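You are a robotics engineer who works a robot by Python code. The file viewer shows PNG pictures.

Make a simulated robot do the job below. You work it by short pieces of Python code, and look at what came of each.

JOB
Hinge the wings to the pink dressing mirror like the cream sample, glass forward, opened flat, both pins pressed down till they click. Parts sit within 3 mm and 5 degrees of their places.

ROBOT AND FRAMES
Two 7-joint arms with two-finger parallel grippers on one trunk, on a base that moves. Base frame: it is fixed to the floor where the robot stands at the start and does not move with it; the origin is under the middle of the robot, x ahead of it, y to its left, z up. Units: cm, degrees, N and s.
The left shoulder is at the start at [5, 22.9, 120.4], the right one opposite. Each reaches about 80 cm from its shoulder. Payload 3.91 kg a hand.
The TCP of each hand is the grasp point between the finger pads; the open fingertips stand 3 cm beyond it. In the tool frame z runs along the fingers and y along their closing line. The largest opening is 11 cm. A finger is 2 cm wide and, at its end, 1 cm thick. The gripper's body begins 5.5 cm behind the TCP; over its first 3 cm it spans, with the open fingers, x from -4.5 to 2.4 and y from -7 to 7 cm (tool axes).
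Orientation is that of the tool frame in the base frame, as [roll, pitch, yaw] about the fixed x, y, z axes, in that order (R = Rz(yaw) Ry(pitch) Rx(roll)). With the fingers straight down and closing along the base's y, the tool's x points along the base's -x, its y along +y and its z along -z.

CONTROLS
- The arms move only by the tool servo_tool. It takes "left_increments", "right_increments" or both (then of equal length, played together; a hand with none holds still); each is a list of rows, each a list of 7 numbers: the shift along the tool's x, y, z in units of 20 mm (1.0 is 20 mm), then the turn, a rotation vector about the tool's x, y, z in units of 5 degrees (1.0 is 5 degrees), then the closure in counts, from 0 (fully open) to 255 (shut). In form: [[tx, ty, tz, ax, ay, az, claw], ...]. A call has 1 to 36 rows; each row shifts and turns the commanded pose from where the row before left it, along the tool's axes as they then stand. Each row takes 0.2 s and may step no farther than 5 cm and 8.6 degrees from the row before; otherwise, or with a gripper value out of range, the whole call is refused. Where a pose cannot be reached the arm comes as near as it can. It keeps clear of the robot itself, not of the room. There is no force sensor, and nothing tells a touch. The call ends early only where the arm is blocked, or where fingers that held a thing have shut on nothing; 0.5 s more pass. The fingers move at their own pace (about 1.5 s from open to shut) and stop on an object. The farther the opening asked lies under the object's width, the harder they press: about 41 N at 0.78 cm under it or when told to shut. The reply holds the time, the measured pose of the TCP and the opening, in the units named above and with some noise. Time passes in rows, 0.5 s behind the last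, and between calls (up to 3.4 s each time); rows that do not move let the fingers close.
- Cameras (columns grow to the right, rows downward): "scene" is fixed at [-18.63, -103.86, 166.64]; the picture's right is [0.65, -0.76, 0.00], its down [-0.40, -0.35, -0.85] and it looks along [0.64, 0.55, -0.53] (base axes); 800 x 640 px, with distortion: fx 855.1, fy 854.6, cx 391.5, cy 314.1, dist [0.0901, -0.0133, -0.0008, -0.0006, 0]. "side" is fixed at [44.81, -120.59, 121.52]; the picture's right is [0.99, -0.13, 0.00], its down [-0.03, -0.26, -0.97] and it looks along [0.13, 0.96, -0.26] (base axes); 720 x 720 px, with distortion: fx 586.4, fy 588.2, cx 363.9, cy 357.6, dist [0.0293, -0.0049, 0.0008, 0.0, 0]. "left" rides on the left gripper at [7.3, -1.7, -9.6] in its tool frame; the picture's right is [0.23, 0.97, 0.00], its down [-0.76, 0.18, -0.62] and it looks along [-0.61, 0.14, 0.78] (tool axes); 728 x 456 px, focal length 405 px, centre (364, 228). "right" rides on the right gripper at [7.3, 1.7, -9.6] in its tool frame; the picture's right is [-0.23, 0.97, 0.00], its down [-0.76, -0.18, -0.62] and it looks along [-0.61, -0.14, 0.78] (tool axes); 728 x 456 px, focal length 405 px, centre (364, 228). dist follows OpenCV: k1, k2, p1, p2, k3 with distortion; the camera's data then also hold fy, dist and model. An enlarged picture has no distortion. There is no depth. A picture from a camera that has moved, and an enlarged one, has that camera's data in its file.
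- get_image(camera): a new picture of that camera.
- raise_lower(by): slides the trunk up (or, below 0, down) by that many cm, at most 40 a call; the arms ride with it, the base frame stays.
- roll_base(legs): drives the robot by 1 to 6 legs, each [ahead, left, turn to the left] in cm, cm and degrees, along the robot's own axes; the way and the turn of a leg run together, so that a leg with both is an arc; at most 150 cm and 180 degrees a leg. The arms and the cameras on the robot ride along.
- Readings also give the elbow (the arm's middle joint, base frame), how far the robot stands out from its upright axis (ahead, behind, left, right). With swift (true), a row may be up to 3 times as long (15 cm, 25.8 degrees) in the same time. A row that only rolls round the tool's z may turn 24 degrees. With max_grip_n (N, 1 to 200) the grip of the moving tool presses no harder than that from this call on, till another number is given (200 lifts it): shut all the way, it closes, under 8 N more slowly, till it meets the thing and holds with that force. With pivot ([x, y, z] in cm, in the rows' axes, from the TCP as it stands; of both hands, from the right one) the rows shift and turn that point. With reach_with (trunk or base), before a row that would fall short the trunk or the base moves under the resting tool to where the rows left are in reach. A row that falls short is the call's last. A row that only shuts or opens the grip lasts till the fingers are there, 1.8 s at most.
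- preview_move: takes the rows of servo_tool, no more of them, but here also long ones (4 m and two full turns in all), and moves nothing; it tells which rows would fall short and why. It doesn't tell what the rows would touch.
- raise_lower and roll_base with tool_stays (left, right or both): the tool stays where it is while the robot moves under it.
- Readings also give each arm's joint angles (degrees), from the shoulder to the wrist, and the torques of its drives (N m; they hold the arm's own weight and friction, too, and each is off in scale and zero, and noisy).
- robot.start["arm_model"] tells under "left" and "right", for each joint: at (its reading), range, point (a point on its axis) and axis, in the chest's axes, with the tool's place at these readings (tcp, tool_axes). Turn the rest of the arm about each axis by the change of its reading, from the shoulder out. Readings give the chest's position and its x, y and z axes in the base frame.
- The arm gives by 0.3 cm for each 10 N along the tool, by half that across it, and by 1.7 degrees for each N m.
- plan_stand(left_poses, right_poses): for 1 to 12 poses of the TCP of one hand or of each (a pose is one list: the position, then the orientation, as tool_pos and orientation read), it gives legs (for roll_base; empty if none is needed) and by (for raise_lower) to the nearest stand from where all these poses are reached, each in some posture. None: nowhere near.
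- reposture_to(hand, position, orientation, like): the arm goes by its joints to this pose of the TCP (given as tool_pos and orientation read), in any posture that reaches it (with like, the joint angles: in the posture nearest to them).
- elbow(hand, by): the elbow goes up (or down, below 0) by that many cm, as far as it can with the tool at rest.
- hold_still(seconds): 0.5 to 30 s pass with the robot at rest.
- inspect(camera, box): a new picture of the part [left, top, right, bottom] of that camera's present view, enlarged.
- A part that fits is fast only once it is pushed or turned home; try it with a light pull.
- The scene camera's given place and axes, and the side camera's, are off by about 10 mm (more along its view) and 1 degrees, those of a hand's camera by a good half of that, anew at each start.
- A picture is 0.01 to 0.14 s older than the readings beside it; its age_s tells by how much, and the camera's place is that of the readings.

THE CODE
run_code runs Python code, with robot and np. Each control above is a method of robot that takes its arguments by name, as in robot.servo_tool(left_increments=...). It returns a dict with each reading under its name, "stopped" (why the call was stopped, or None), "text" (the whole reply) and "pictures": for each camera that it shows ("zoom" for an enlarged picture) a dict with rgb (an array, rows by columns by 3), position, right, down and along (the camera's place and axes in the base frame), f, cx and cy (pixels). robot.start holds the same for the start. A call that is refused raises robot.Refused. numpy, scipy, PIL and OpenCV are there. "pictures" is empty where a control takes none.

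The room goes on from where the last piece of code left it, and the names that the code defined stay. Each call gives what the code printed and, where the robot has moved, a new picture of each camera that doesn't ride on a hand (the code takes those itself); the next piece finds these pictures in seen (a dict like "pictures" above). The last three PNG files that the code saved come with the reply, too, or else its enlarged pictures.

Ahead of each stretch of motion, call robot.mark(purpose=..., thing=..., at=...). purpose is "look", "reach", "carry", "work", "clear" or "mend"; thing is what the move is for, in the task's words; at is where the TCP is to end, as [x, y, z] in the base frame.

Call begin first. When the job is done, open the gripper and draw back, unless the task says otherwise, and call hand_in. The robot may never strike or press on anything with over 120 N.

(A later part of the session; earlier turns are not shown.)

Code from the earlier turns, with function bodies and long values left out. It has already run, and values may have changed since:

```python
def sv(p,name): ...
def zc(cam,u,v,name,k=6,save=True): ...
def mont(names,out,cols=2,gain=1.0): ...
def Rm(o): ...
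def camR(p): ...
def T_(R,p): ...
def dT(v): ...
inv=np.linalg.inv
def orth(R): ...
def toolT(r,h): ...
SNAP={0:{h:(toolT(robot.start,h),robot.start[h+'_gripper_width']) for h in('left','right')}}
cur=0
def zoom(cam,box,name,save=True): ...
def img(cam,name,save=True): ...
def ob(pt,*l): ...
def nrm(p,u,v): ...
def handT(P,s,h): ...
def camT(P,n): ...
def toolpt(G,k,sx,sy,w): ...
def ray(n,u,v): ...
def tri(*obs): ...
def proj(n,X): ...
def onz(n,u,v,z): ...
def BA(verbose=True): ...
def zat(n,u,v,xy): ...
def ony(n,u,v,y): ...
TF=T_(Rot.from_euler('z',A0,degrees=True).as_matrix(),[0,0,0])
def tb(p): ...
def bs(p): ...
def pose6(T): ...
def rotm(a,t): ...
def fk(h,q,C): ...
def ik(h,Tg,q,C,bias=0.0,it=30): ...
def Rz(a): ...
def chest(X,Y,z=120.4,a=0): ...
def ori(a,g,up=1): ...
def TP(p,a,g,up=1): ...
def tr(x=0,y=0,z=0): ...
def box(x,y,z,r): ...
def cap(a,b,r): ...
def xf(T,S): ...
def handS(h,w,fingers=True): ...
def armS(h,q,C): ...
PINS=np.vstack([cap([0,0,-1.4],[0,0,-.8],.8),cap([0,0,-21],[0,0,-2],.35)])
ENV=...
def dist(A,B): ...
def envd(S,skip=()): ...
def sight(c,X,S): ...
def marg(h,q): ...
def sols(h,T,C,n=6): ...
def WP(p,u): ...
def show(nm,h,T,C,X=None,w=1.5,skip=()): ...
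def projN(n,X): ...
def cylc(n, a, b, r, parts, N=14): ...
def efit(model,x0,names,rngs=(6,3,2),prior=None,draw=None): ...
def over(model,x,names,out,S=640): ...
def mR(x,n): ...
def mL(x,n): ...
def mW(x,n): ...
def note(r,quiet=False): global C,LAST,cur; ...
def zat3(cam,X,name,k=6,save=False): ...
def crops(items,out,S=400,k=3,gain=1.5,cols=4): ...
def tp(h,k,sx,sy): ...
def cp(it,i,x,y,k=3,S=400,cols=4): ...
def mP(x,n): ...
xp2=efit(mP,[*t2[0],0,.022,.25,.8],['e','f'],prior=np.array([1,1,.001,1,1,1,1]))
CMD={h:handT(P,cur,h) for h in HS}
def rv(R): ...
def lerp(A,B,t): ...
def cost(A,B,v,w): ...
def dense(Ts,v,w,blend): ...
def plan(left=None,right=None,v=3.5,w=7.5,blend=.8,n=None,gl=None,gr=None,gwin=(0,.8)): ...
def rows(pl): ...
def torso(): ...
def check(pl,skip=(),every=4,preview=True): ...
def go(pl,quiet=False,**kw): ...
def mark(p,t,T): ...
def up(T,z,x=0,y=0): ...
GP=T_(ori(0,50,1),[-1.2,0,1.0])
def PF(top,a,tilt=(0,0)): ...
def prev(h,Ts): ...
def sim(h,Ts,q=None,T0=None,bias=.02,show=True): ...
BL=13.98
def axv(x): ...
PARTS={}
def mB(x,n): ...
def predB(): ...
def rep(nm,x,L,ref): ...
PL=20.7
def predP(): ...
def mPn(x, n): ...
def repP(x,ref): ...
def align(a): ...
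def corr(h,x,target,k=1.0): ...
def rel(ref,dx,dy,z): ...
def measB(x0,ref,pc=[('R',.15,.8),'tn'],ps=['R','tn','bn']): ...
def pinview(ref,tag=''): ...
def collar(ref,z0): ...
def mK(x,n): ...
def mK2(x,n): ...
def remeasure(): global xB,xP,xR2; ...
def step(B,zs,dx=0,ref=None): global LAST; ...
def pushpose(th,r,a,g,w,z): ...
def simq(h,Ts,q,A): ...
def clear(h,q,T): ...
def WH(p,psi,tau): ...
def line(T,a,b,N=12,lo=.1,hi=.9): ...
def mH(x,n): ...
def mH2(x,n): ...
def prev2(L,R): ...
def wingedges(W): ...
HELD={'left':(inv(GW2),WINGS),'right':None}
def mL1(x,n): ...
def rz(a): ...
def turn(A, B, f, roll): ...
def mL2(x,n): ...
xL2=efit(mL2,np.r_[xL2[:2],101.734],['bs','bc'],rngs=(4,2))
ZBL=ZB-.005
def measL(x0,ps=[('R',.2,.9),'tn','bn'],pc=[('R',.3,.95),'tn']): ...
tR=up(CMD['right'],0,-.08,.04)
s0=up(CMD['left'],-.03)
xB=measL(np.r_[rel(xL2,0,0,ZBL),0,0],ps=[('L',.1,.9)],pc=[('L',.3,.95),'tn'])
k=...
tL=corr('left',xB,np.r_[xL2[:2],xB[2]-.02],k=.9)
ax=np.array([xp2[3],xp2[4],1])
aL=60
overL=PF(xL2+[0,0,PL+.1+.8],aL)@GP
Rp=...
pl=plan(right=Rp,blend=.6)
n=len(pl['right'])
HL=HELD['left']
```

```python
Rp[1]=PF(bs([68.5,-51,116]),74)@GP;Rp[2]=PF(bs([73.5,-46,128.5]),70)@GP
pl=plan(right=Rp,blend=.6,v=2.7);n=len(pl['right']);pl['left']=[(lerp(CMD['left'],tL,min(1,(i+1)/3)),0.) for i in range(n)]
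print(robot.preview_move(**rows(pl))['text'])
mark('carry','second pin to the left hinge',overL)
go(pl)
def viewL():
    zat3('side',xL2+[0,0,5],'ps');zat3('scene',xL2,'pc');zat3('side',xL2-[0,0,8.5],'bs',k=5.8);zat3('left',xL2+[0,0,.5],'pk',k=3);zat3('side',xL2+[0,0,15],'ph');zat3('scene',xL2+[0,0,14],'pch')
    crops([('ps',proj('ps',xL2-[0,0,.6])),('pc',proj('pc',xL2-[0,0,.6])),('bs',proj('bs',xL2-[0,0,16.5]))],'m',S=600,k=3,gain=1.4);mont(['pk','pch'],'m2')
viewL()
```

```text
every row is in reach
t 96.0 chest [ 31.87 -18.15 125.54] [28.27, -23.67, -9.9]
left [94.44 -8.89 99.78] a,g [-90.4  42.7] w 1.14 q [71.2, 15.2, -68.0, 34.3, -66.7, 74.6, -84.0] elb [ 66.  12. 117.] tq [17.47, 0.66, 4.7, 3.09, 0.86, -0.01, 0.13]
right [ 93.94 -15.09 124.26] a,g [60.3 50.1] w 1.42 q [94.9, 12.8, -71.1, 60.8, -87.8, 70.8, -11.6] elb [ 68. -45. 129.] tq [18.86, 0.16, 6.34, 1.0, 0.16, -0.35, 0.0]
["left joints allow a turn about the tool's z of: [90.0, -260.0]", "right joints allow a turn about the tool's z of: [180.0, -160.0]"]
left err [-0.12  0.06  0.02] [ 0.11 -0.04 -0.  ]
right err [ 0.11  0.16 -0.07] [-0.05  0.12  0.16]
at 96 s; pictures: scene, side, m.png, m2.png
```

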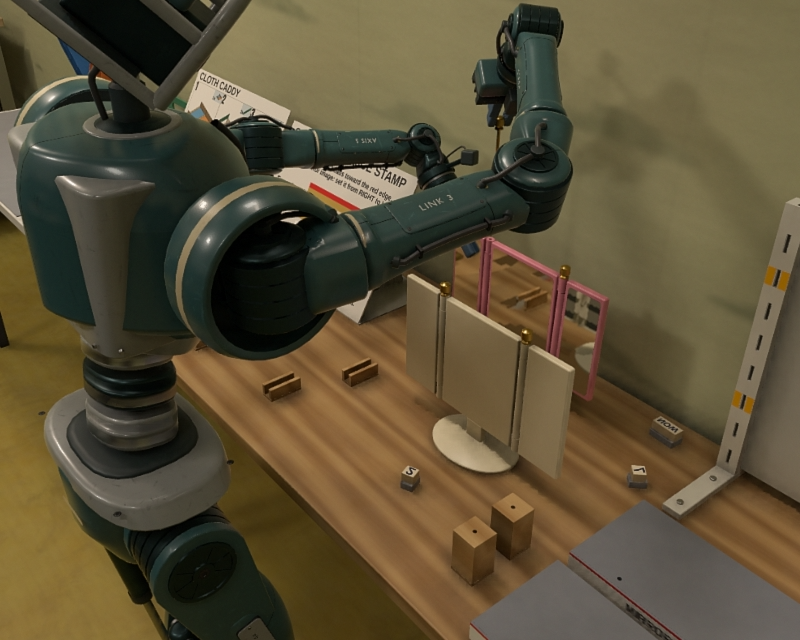

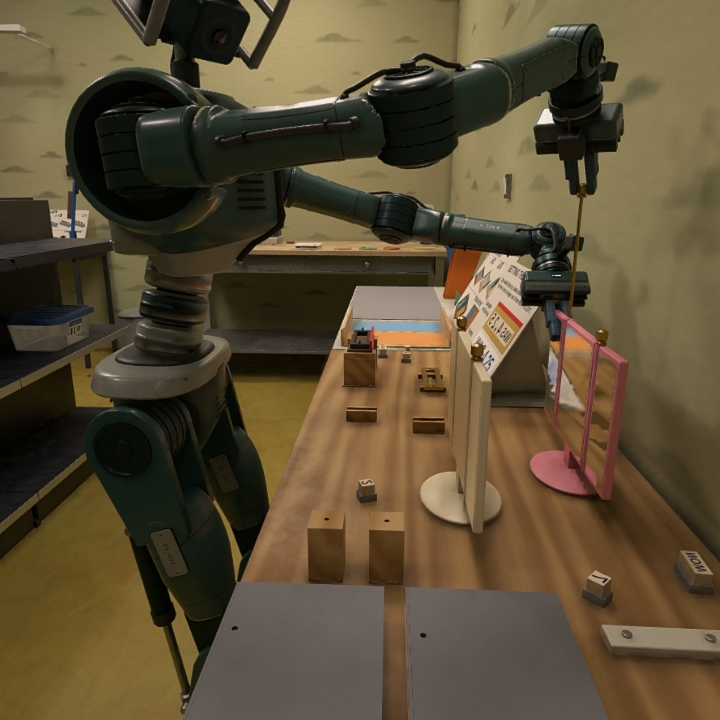

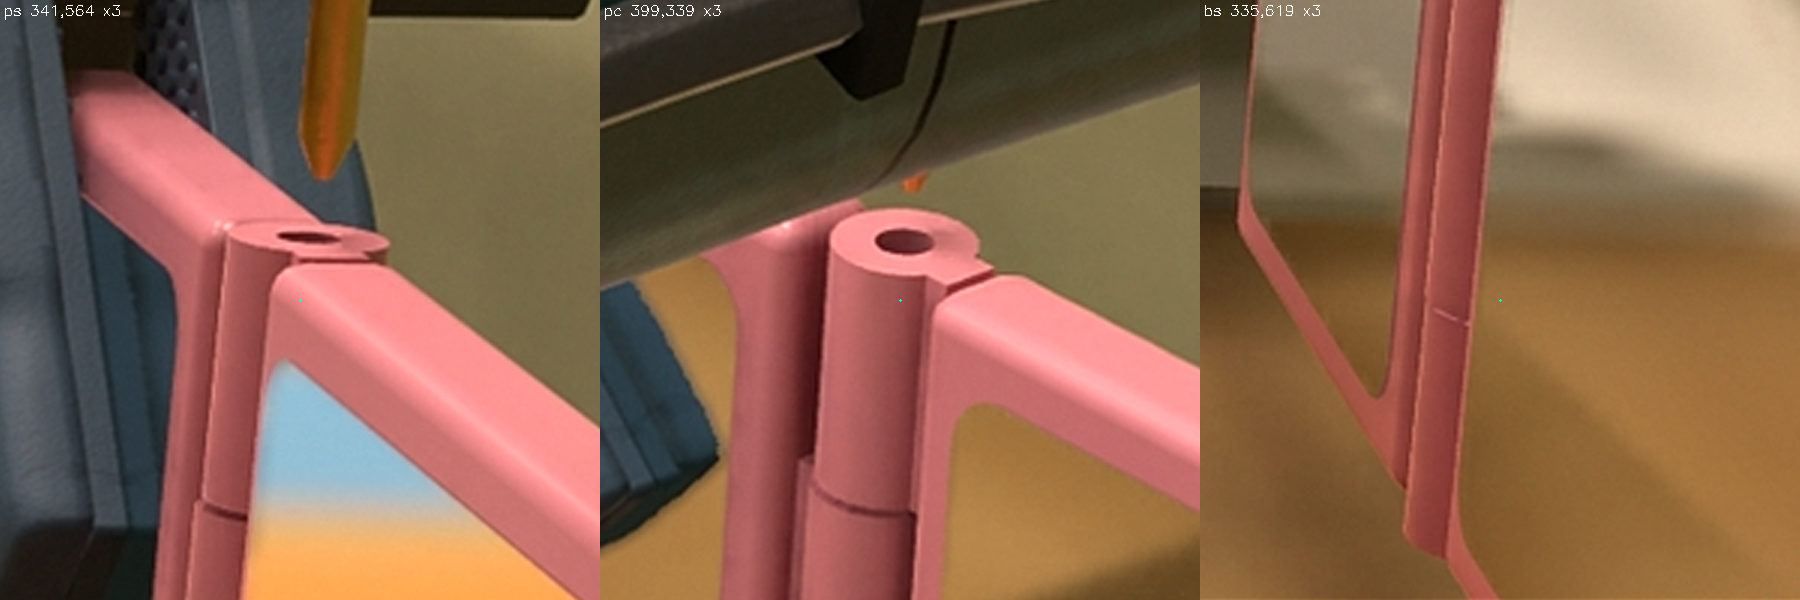

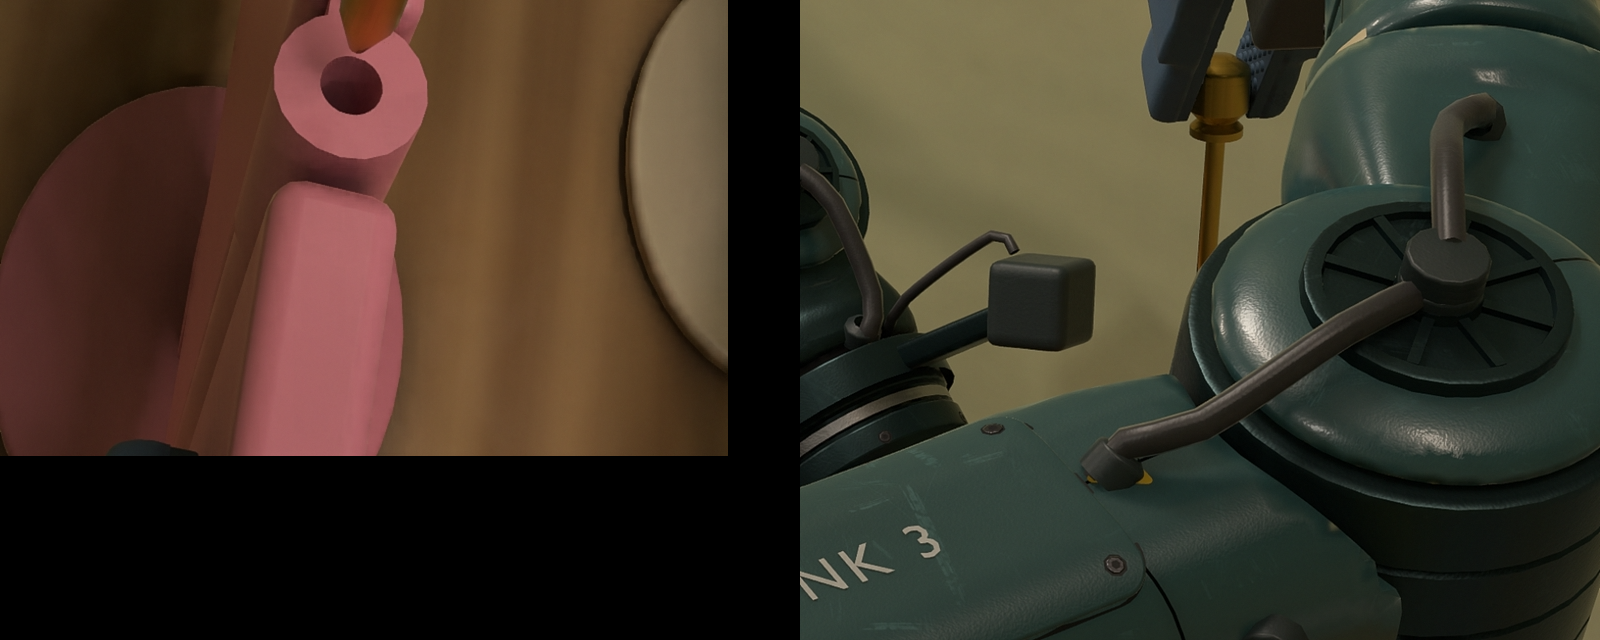

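```python
def mK3(x,n):return cylc(n,[x[0],x[1],x[2]-2.467],[x[0],x[1],x[2]],.7,['L','tf','tn'] if n in('bc','pc') else ['L'])
xL3=efit(mK3,xL2,['ps','pc'],rngs=(3,2));print('knuckle shift',xL3-xL2)
tip=tri(('ps',341+23/3,564+(179-300)/3),('pc',399+13/3,339+(190-300)/3));hole=tri(('ps',341+9/3,564+(237-300)/3),('pc',399+5/3,339+(241-300)/3));print(TF[:3,:3].T@(tip[0]-hole[0]))
PARTS.update(ps=(.6,9),ph=(10,18),pch=(14.5,18))
t0=xL3+tip[0]-hole[0]
xP=efit(mPn,np.r_[t0,0,0],['ps','ph','pch'],rngs=(7,4,2),prior=np.array([.01,.01,.05,1,1]),draw='o2');repP(xP,xL3)
xB=measL(np.r_[rel(xL3,0,0,ZBL),0,0],ps=[('L',.1,.9)],pc=[('L',.3,.95),'tn']);rep('barrel',xB,BL,xL3)
```

```text
n 44 med 0.03 x [ 90.267 -31.178 101.733]
knuckle shift [ 0.0016136   0.00327045 -0.00158468]
[ 0.06529738 -0.00111924  0.527     ]
n 128 med 0.22 x [ 90.357 -31.192 102.313  -0.001   0.   ]
pin tip [  0.09    0.002 102.313] head [  0.079   0.    123.013]
n 36 med 0.04 x [ 90.21  -31.172  99.305  -0.003  -0.004]
barrel top [-0.057 -0.002 99.305] bottom [-0.019  0.057 85.325]
barrel top [-0.058 -0.005 99.305] bottom [-0.02   0.053 85.325]
at 96 s; pictures: o2.png, o1.png
```

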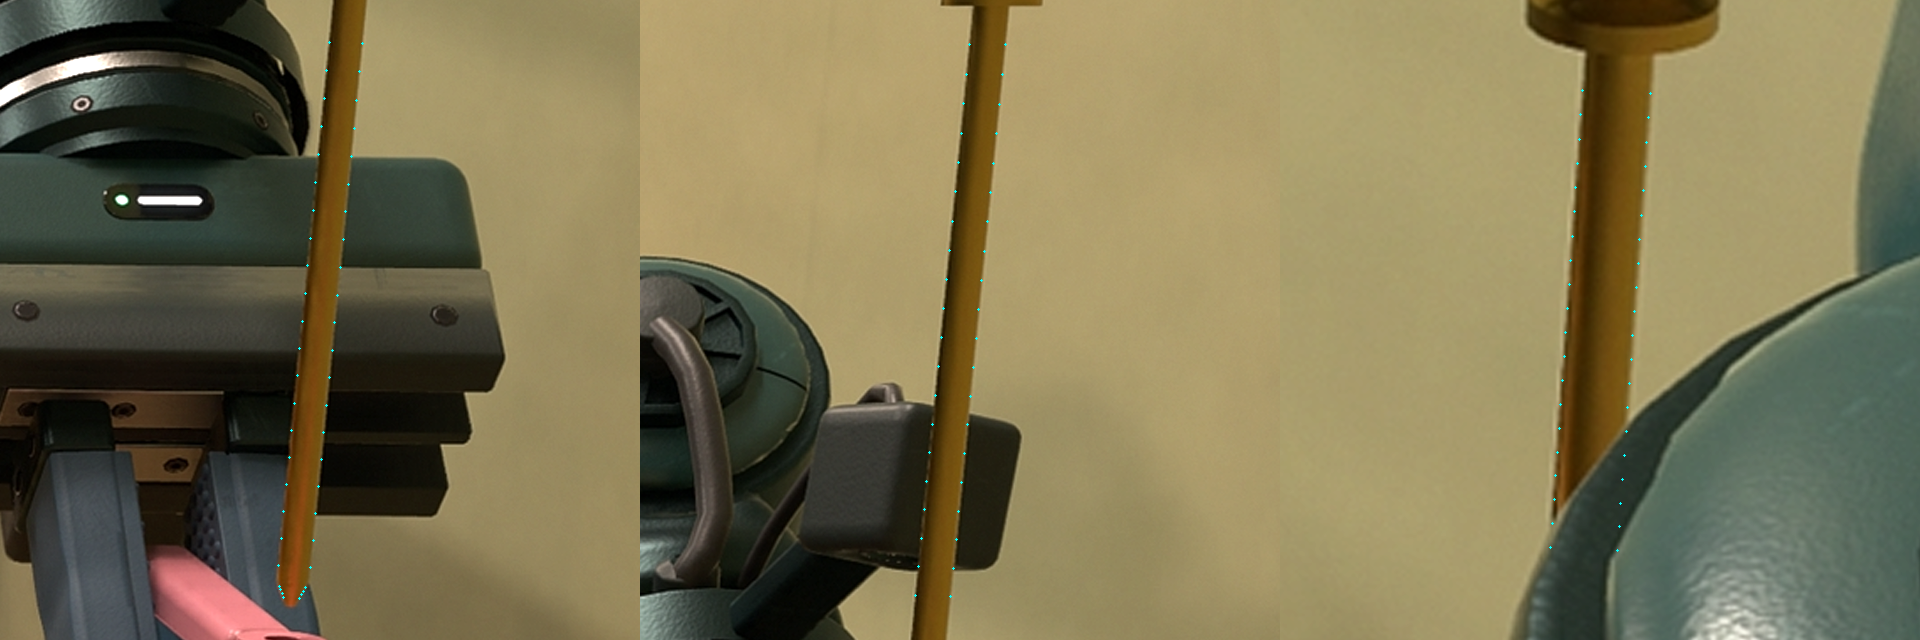

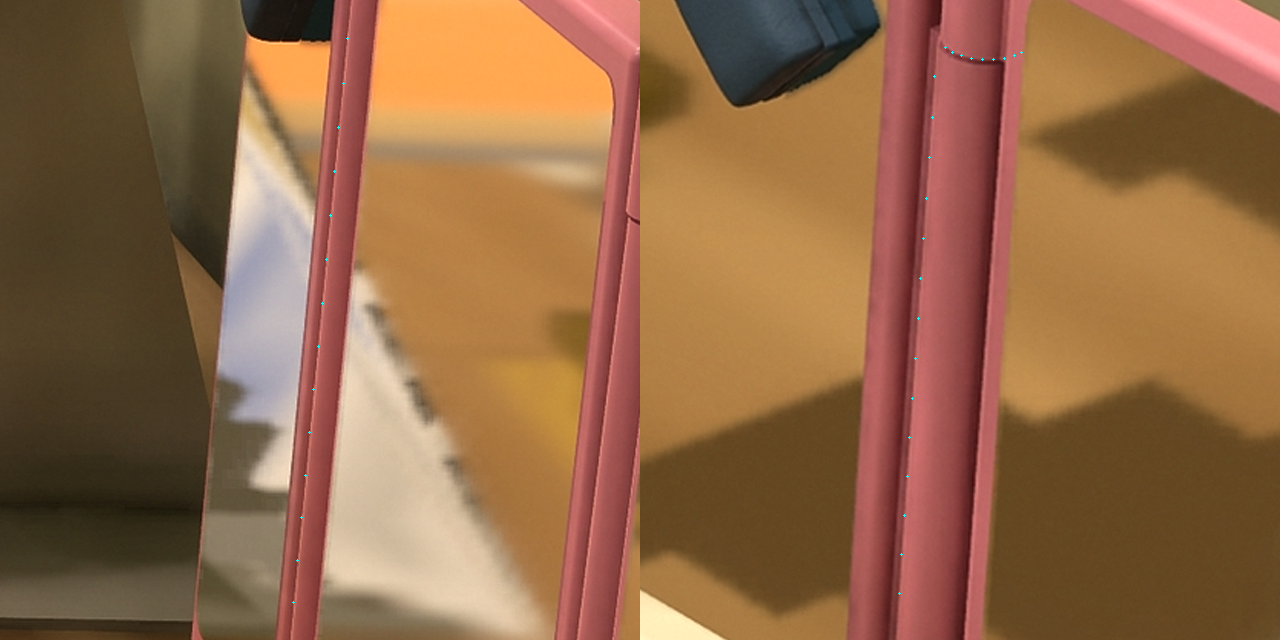

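```python
baseL=up(CMD['right'],102.02-xP[2],-.06,0)
mark('work','second pin into the left hinge',up(baseL,-18.8))
go({'right':[(up(baseL,-z),0.) for z in(-.15,.15,.55,1.1,1.8,2.3,2.7,3.1,3.7,4.5)]})
LOG=[]
if (SNAP[cur]['right'][0][2,3]-CMD['right'][2,3])<.5:
    step(baseL,(5.5,7,8.7,10.4,12.1,13.7,15.1,16.1,16.8,17.4,18,18.5),.06,xL3)
    if (SNAP[cur]['right'][0][2,3]-CMD['right'][2,3])<.8:
        step(baseL,(19.0,19.5,20.0,20.35),.1,xL3)
pinview(xL3);crops(LOG,'m2',gain=1.4)
```

```text
t 98.4 chest [ 31.87 -18.16 125.54] [28.27, -23.67, -9.9]
left [94.44 -8.88 99.78] a,g [-90.3  42.7] w 1.14 q [71.2, 15.2, -68.0, 34.3, -66.7, 74.6, -84.0] elb [ 66.  12. 117.] tq [17.42, 0.24, 4.77, 3.12, 0.87, -0.02, 0.12]
right [ 93.96 -15.12 119.61] a,g [60.4 50.2] w 1.42 q [90.3, 14.7, -72.8, 64.8, -90.1, 66.6, -10.8] elb [ 68. -47. 126.] tq [18.05, 0.35, 6.48, 1.1, 0.06, -0.47, -0.05]
["right joints allow a turn about the tool's z of: [180.0, -160.0]"]
left err [-0.12  0.07  0.02] [ 0.11 -0.04  0.1 ]
right err [0.18 0.13 0.07] [-0.1   0.23  0.23]
44 None 18.5 z 106.04 err 0.5 tq [12.95, 0.69, 3.59, 1.21, -0.26, 0.29, 0.05] L 17.8
45 None 20.35 z 105.16 err 1.47 tq [4.29, 1.03, -1.12, 0.14, -0.64, 1.09, -0.04] L 17.17
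at 102 s; pictures: scene, side, m.png, m2.png
```

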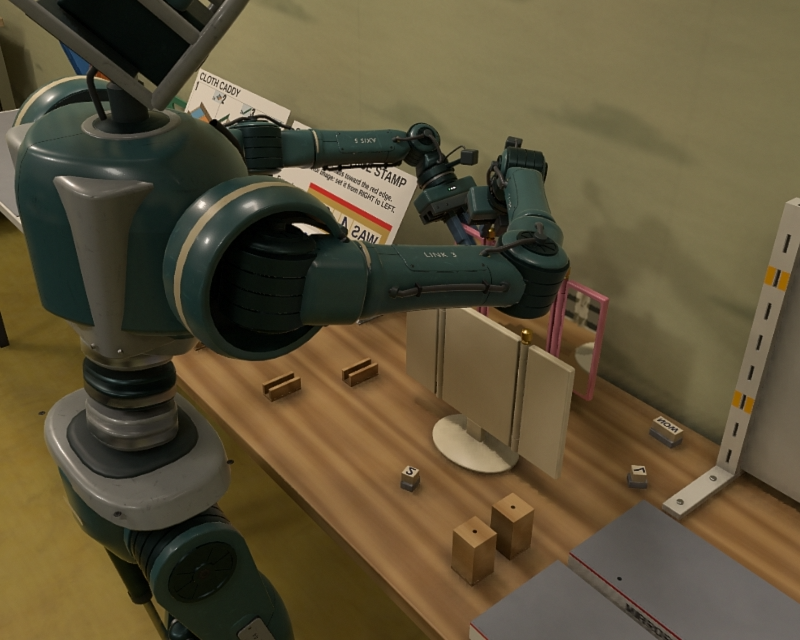

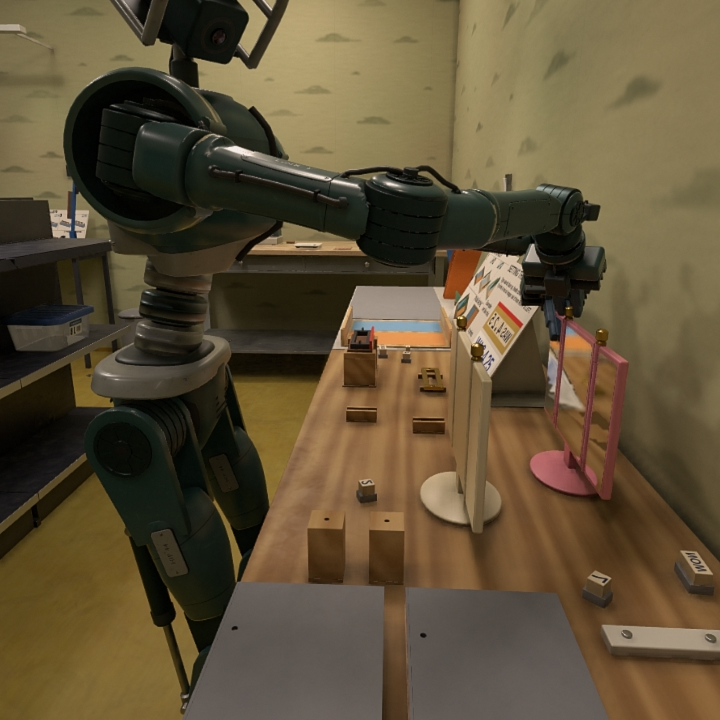

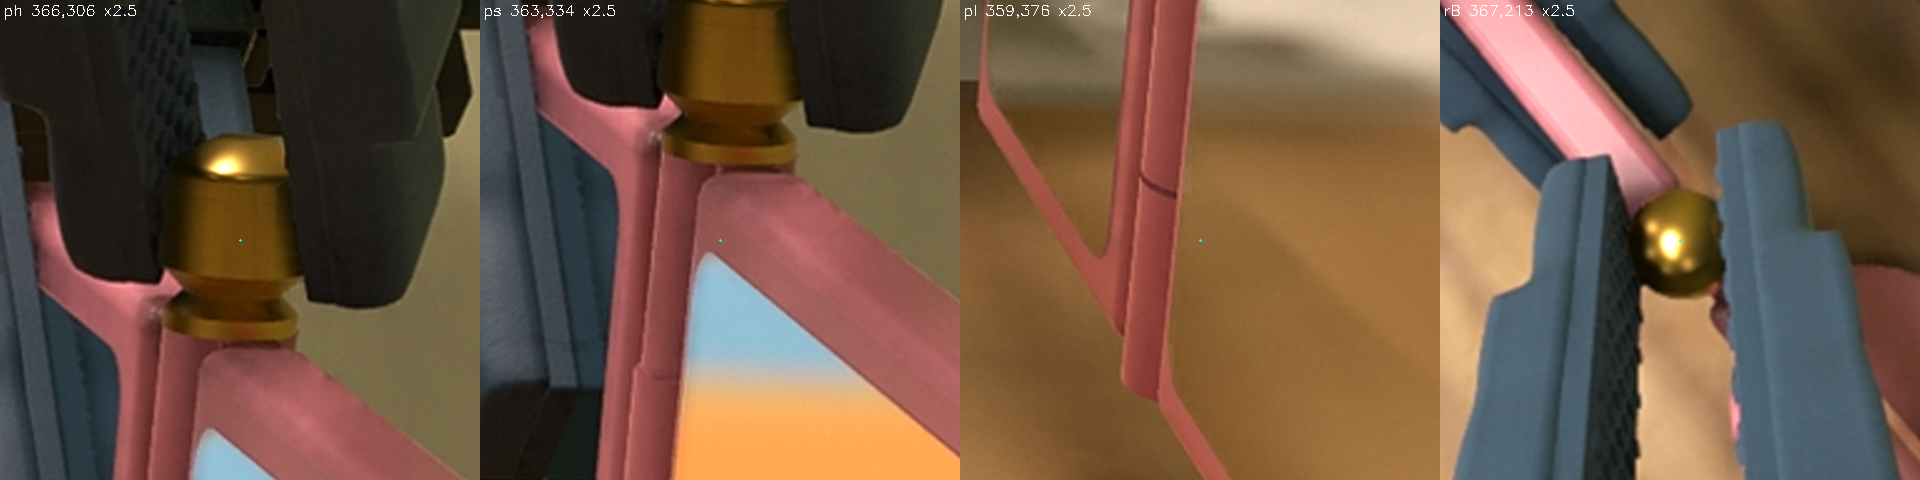

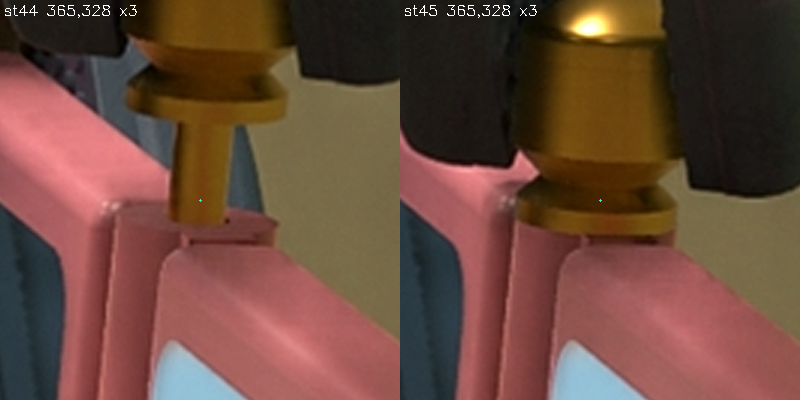

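```python
LOG=[]
mark('work','second pin, light pull',up(baseL,-18.4))
step(baseL,(19.5,18.9,18.55),0,xL3)
step(baseL,(18.38,),0,xL3)
crops(LOG,'m2',gain=1.5,S=600,k=5)
```

```text
46 None 18.55 z 105.14 err -0.35 tq [21.64, -0.29, 8.23, 2.42, 0.34, -0.49, 0.06] L 17.7
47 None 18.38 z 105.38 err -0.28 tq [23.34, -0.69, 9.19, 3.26, 0.27, -0.76, 0.09] L 16.01
at 104 s; pictures: scene, side, m2.png
```

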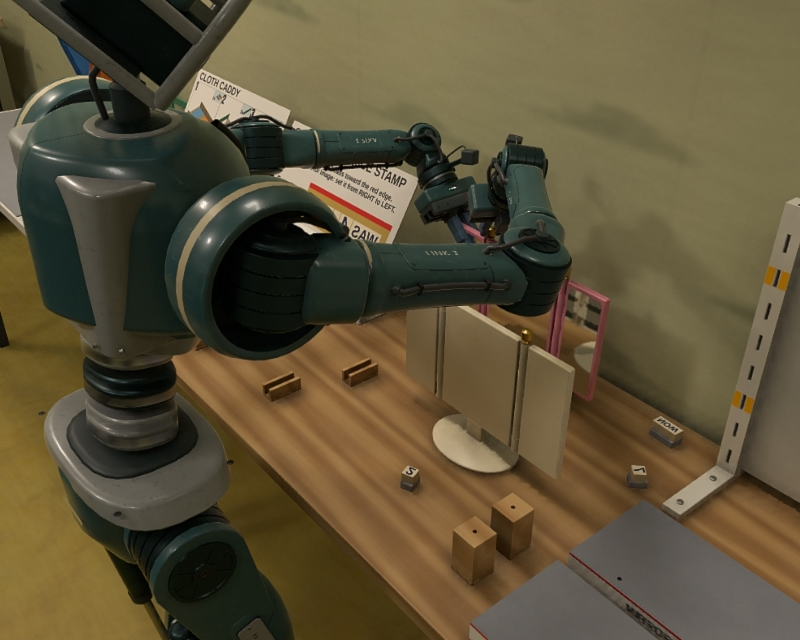

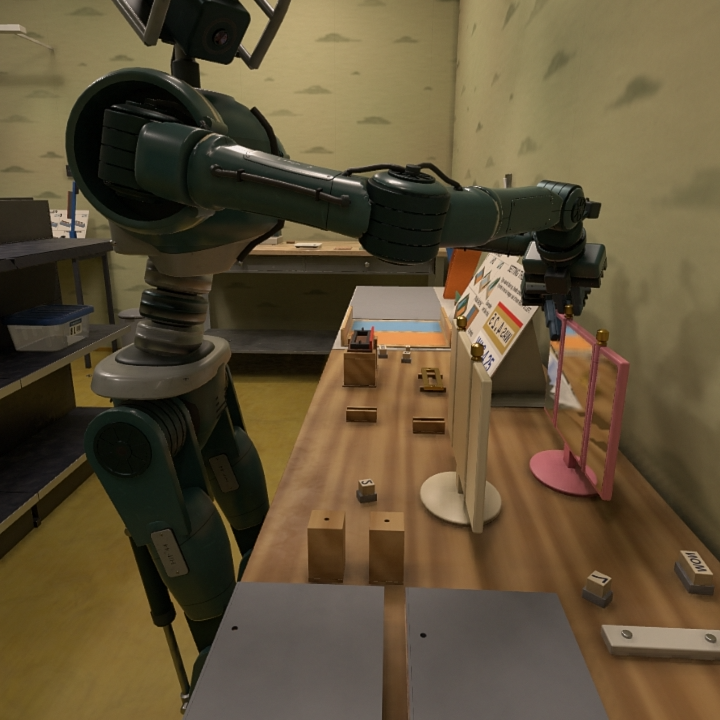

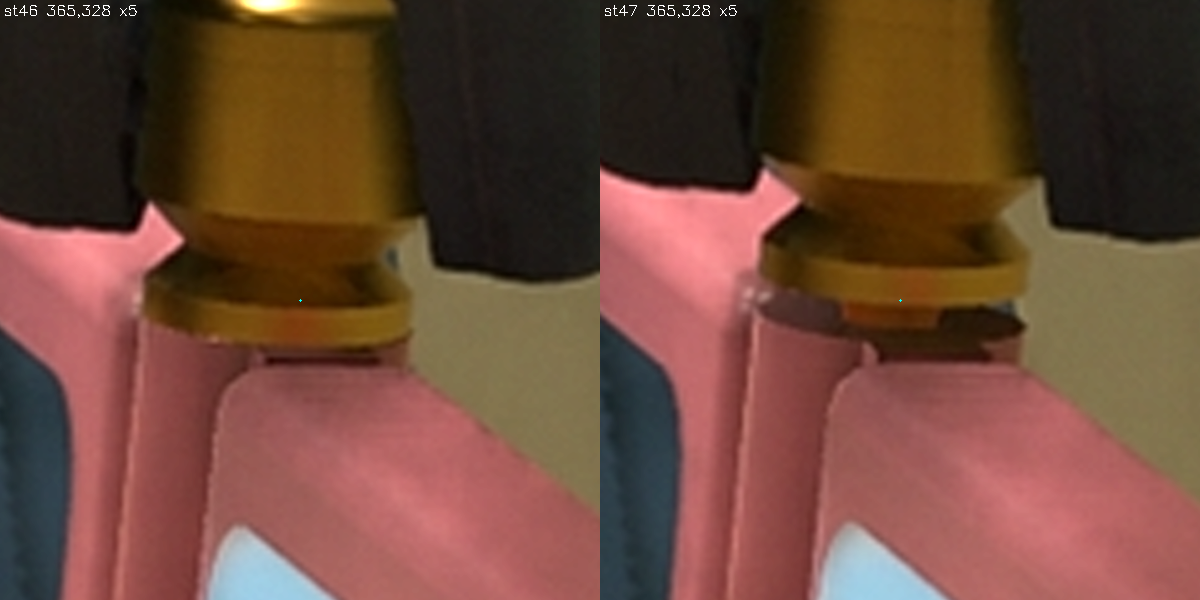

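```python
mark('work','second pin, lifted clear to press again',up(baseL,.3))
go({'right':[(up(baseL,-z),0.) for z in(17.5,16.1,14.3,12.4,10.5,8.6,6.7,4.8,3,1.5,.4,-.25)]})
viewL()
xL4=efit(mK3,xL3,['ps','pc'],rngs=(7,4,2));print('knuckle shift',TF[:3,:3].T@(xL4-xL3))
xB=measL(np.r_[rel(xL3,0,0,ZBL),0,0],ps=[('L',.1,.9)],pc=[('L',.3,.95),'tn']);rep('barrel',xB,BL,xL4)
```

```text
t 107.4 chest [ 31.7  -18.09 125.46] [28.27, -23.67, -9.9]
left [94.47 -8.97 99.78] a,g [-90.5  42.7] w 1.14 q [71.2, 15.2, -68.0, 34.2, -66.7, 74.6, -84.0] elb [ 65.  12. 117.] tq [17.52, 0.35, 4.3, 3.09, 0.79, -0.02, 0.07]
right [ 93.69 -15.33 124.3 ] a,g [60.3 50.2] w 1.42 q [94.8, 13.1, -70.7, 61.3, -88.0, 71.1, -11.3] elb [ 68. -46. 129.] tq [17.96, 0.49, 6.29, 1.61, -0.02, -0.47, 0.07]
["right joints allow a turn about the tool's z of: [180.0, -160.0]"]
left err [-0.09 -0.03  0.02] [ 0.11 -0.04 -0.1 ]
right err [-0.08 -0.08  0.01] [-0.1   0.23  0.13]
n 45 med 0.11 x [ 90.292 -31.051 101.734]
knuckle shift [0.000818   0.12836588 0.00083772]
n 33 med 0.01 x [ 90.206 -31.167  99.338  -0.003  -0.002]
barrel top [-0.062  0.003 99.338] bottom [-0.031  0.038 85.358]
barrel top [-0.064 -0.129 99.338] bottom [-0.033 -0.093 85.358]
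at 107 s; pictures: scene, side, m.png, m2.png, o1.png
```

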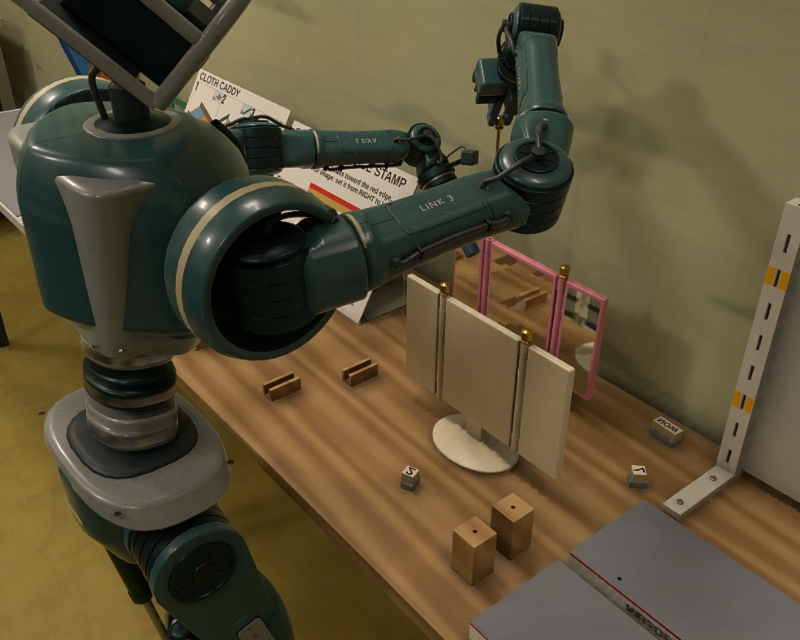

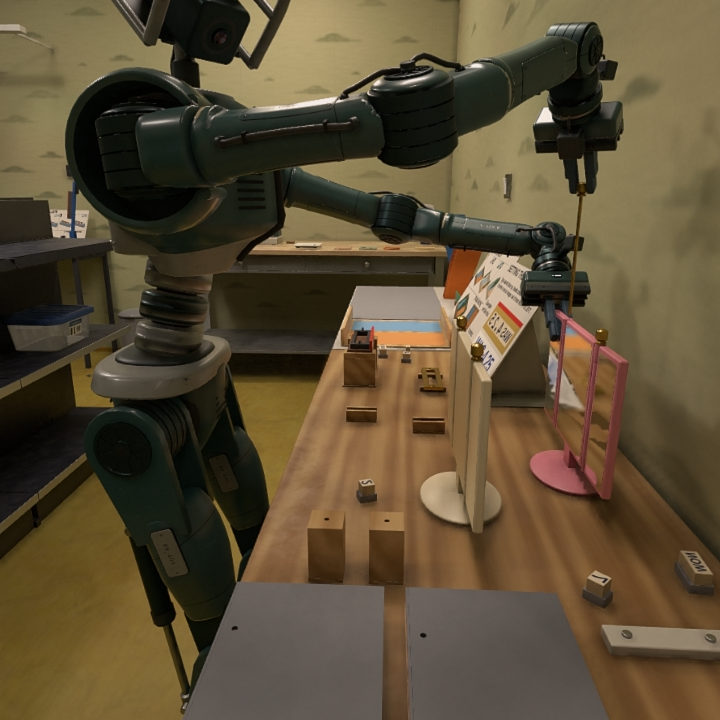

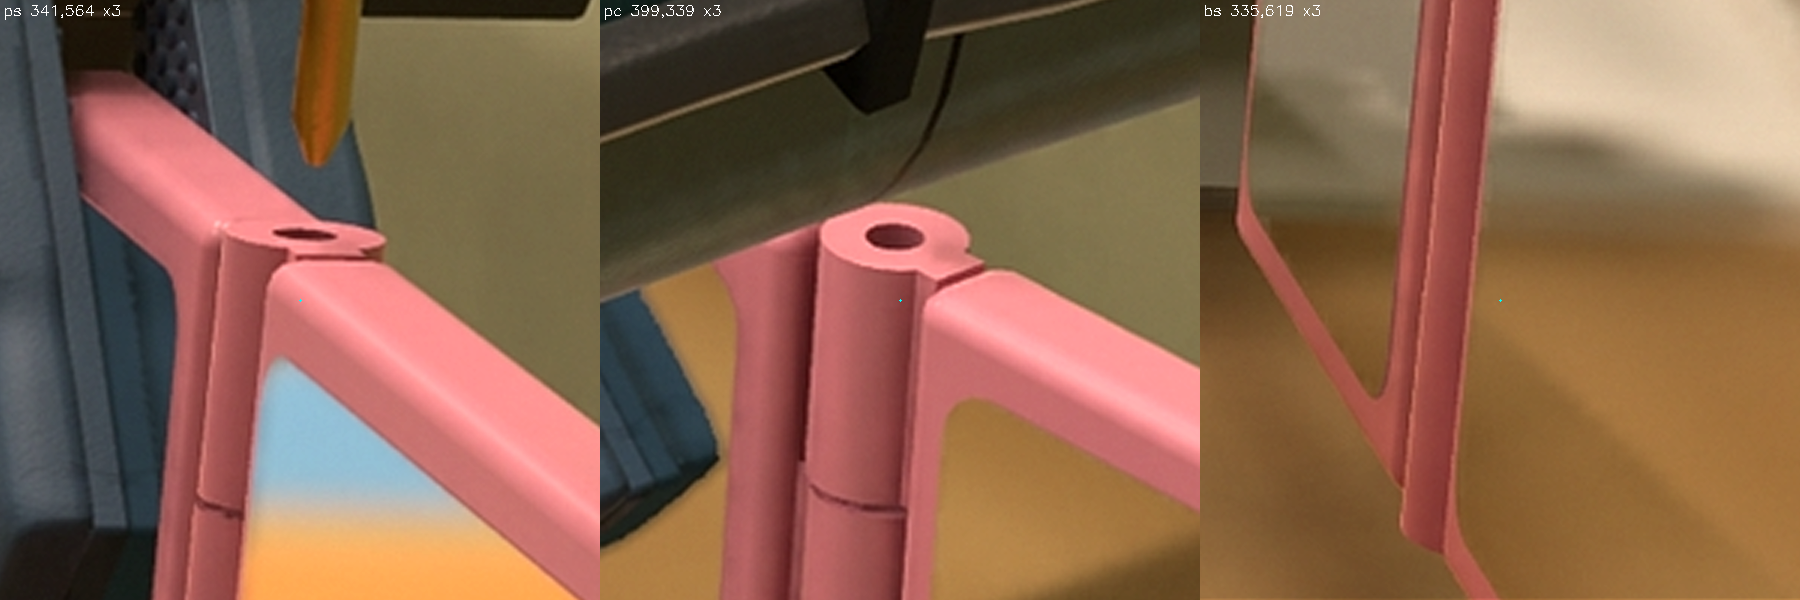

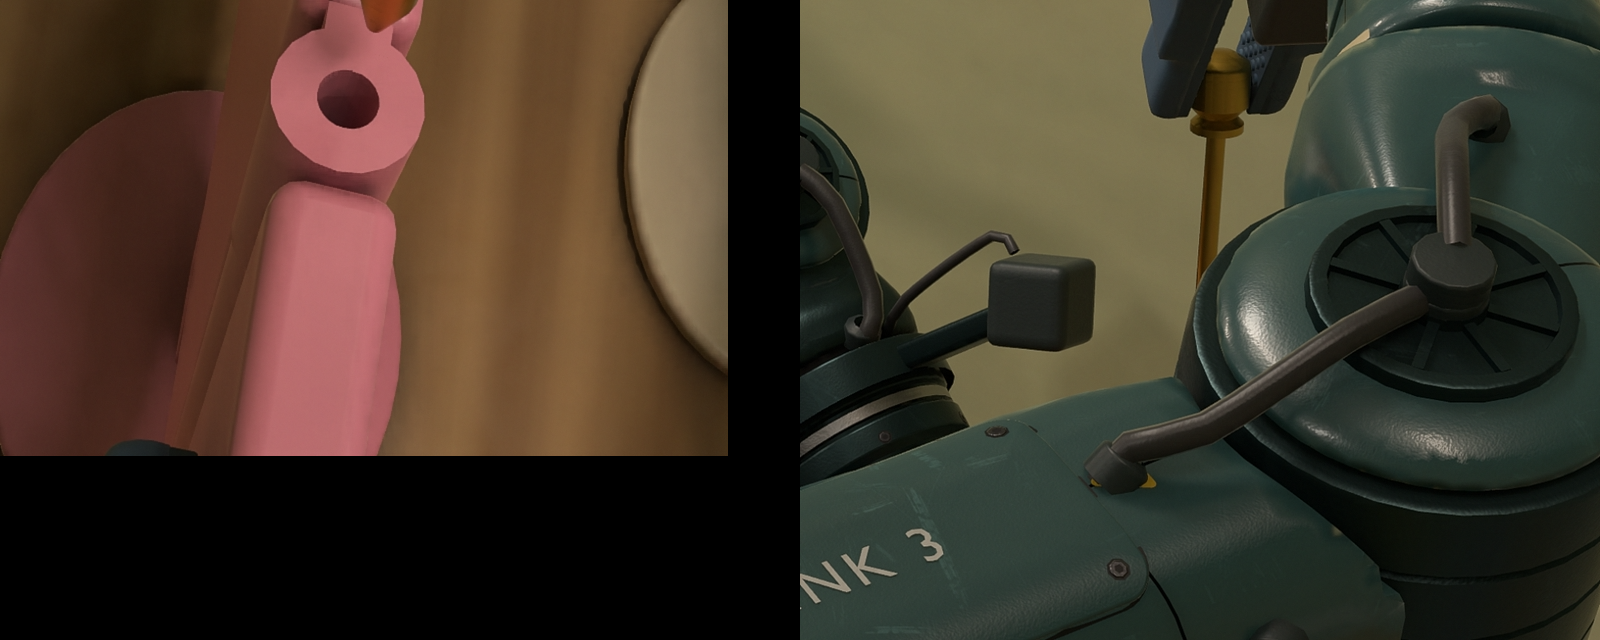

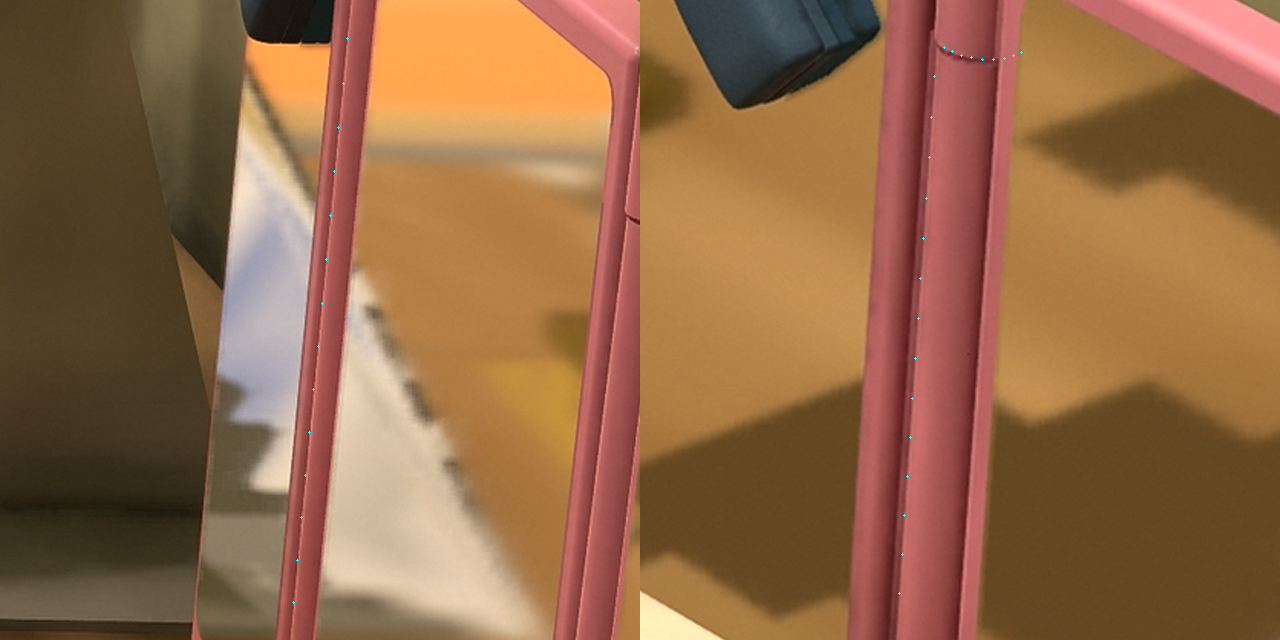

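```python
tip=tri(('ps',341+17/3,564+(165-300)/3),('pk',376,28));hole=tri(('ps',341+5/3,564+(234-300)/3),('pk',348,100));d=TF[:3,:3].T@(tip[0]-hole[0]);print(d,tip[1],hole[1])
PARTS.update(ps=(.6,9),ph=(10,18),pch=(14.5,18))
xP=efit(mPn,np.r_[xL4+tip[0]-hole[0],0.003,0],['ps','ph','pch'],rngs=(7,4,2),prior=np.array([.01,.01,.05,1,1]));repP(xP,xL4)
assert np.linalg.norm(xP[:2]-xL4[:2])<.35
baseL2=corr('right',xP,np.r_[xL4[:2],102.02],k=.8);tL=up(CMD['left'],.03,.04,.11)
mark('work','second pin into the left hinge',up(baseL2,-18.8))
zs=(-.2,.1,.5,1.1,1.8,2.3,2.7,3.1,3.7,4.5)
go({'right':[(up(baseL2,-z),0.) for z in zs],'left':[(tL,0.) for z in zs]})
LOG=[]
if (SNAP[cur]['right'][0][2,3]-CMD['right'][2,3])<.5:
    step(baseL2,(5.5,7,8.7,10.4,12.1,13.7,15.1,16.1,16.8,17.4,18,18.5),.04,xL4)
    if (SNAP[cur]['right'][0][2,3]-CMD['right'][2,3])<.8:
        step(baseL2,(19.0,19.5,20.0,20.45),.08,xL4)
pinview(xL4);crops(LOG,'m2',gain=1.4)
```

```text
[-0.03634775 -0.2264152   0.684     ] [0.01, 0.01] [0.007, 0.007]
n 130 med 0.22 x [ 90.24  -31.269 102.456  -0.002  -0.002]
pin tip [ -0.011  -0.224 102.456] head [ -0.049  -0.267 123.156]
t 109.9 chest [ 31.69 -18.08 125.46] [28.27, -23.67, -9.9]
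left [94.44 -8.74 99.84] a,g [-90.5  42.8] w 1.14 q [71.4, 15.1, -68.0, 33.8, -66.6, 74.8, -84.2] elb [ 66.  12. 117.] tq [18.04, 0.35, 4.76, 3.42, 1.01, -0.09, 0.1]
right [ 93.83 -14.99 119.34] a,g [60.1 50.3] w 1.42 q [89.9, 14.5, -72.8, 65.1, -90.7, 66.4, -10.4] elb [ 68. -46. 126.] tq [18.01, 0.05, 6.66, 1.29, 0.29, -0.51, 0.06]
["left joints allow a turn about the tool's z of: [90.0, -260.0]", "right joints allow a turn about the tool's z of: [180.0, -160.0]"]
left err [-0.16  0.1   0.05] [ 0.21 -0.04 -0.1 ]
right err [ 0.01 -0.   -0.02] [-0.2  -0.    0.24]
50 None 18.5 z 105.75 err 0.39 tq [13.44, -0.58, 4.12, 1.6, 0.17, 0.11, 0.03] L 17.87
51 None 20.45 z 104.92 err 1.51 tq [1.92, 1.32, -2.54, -1.13, -0.77, 1.3, -0.03] L 18.42
at 114 s; pictures: scene, side, m.png, m2.png
```

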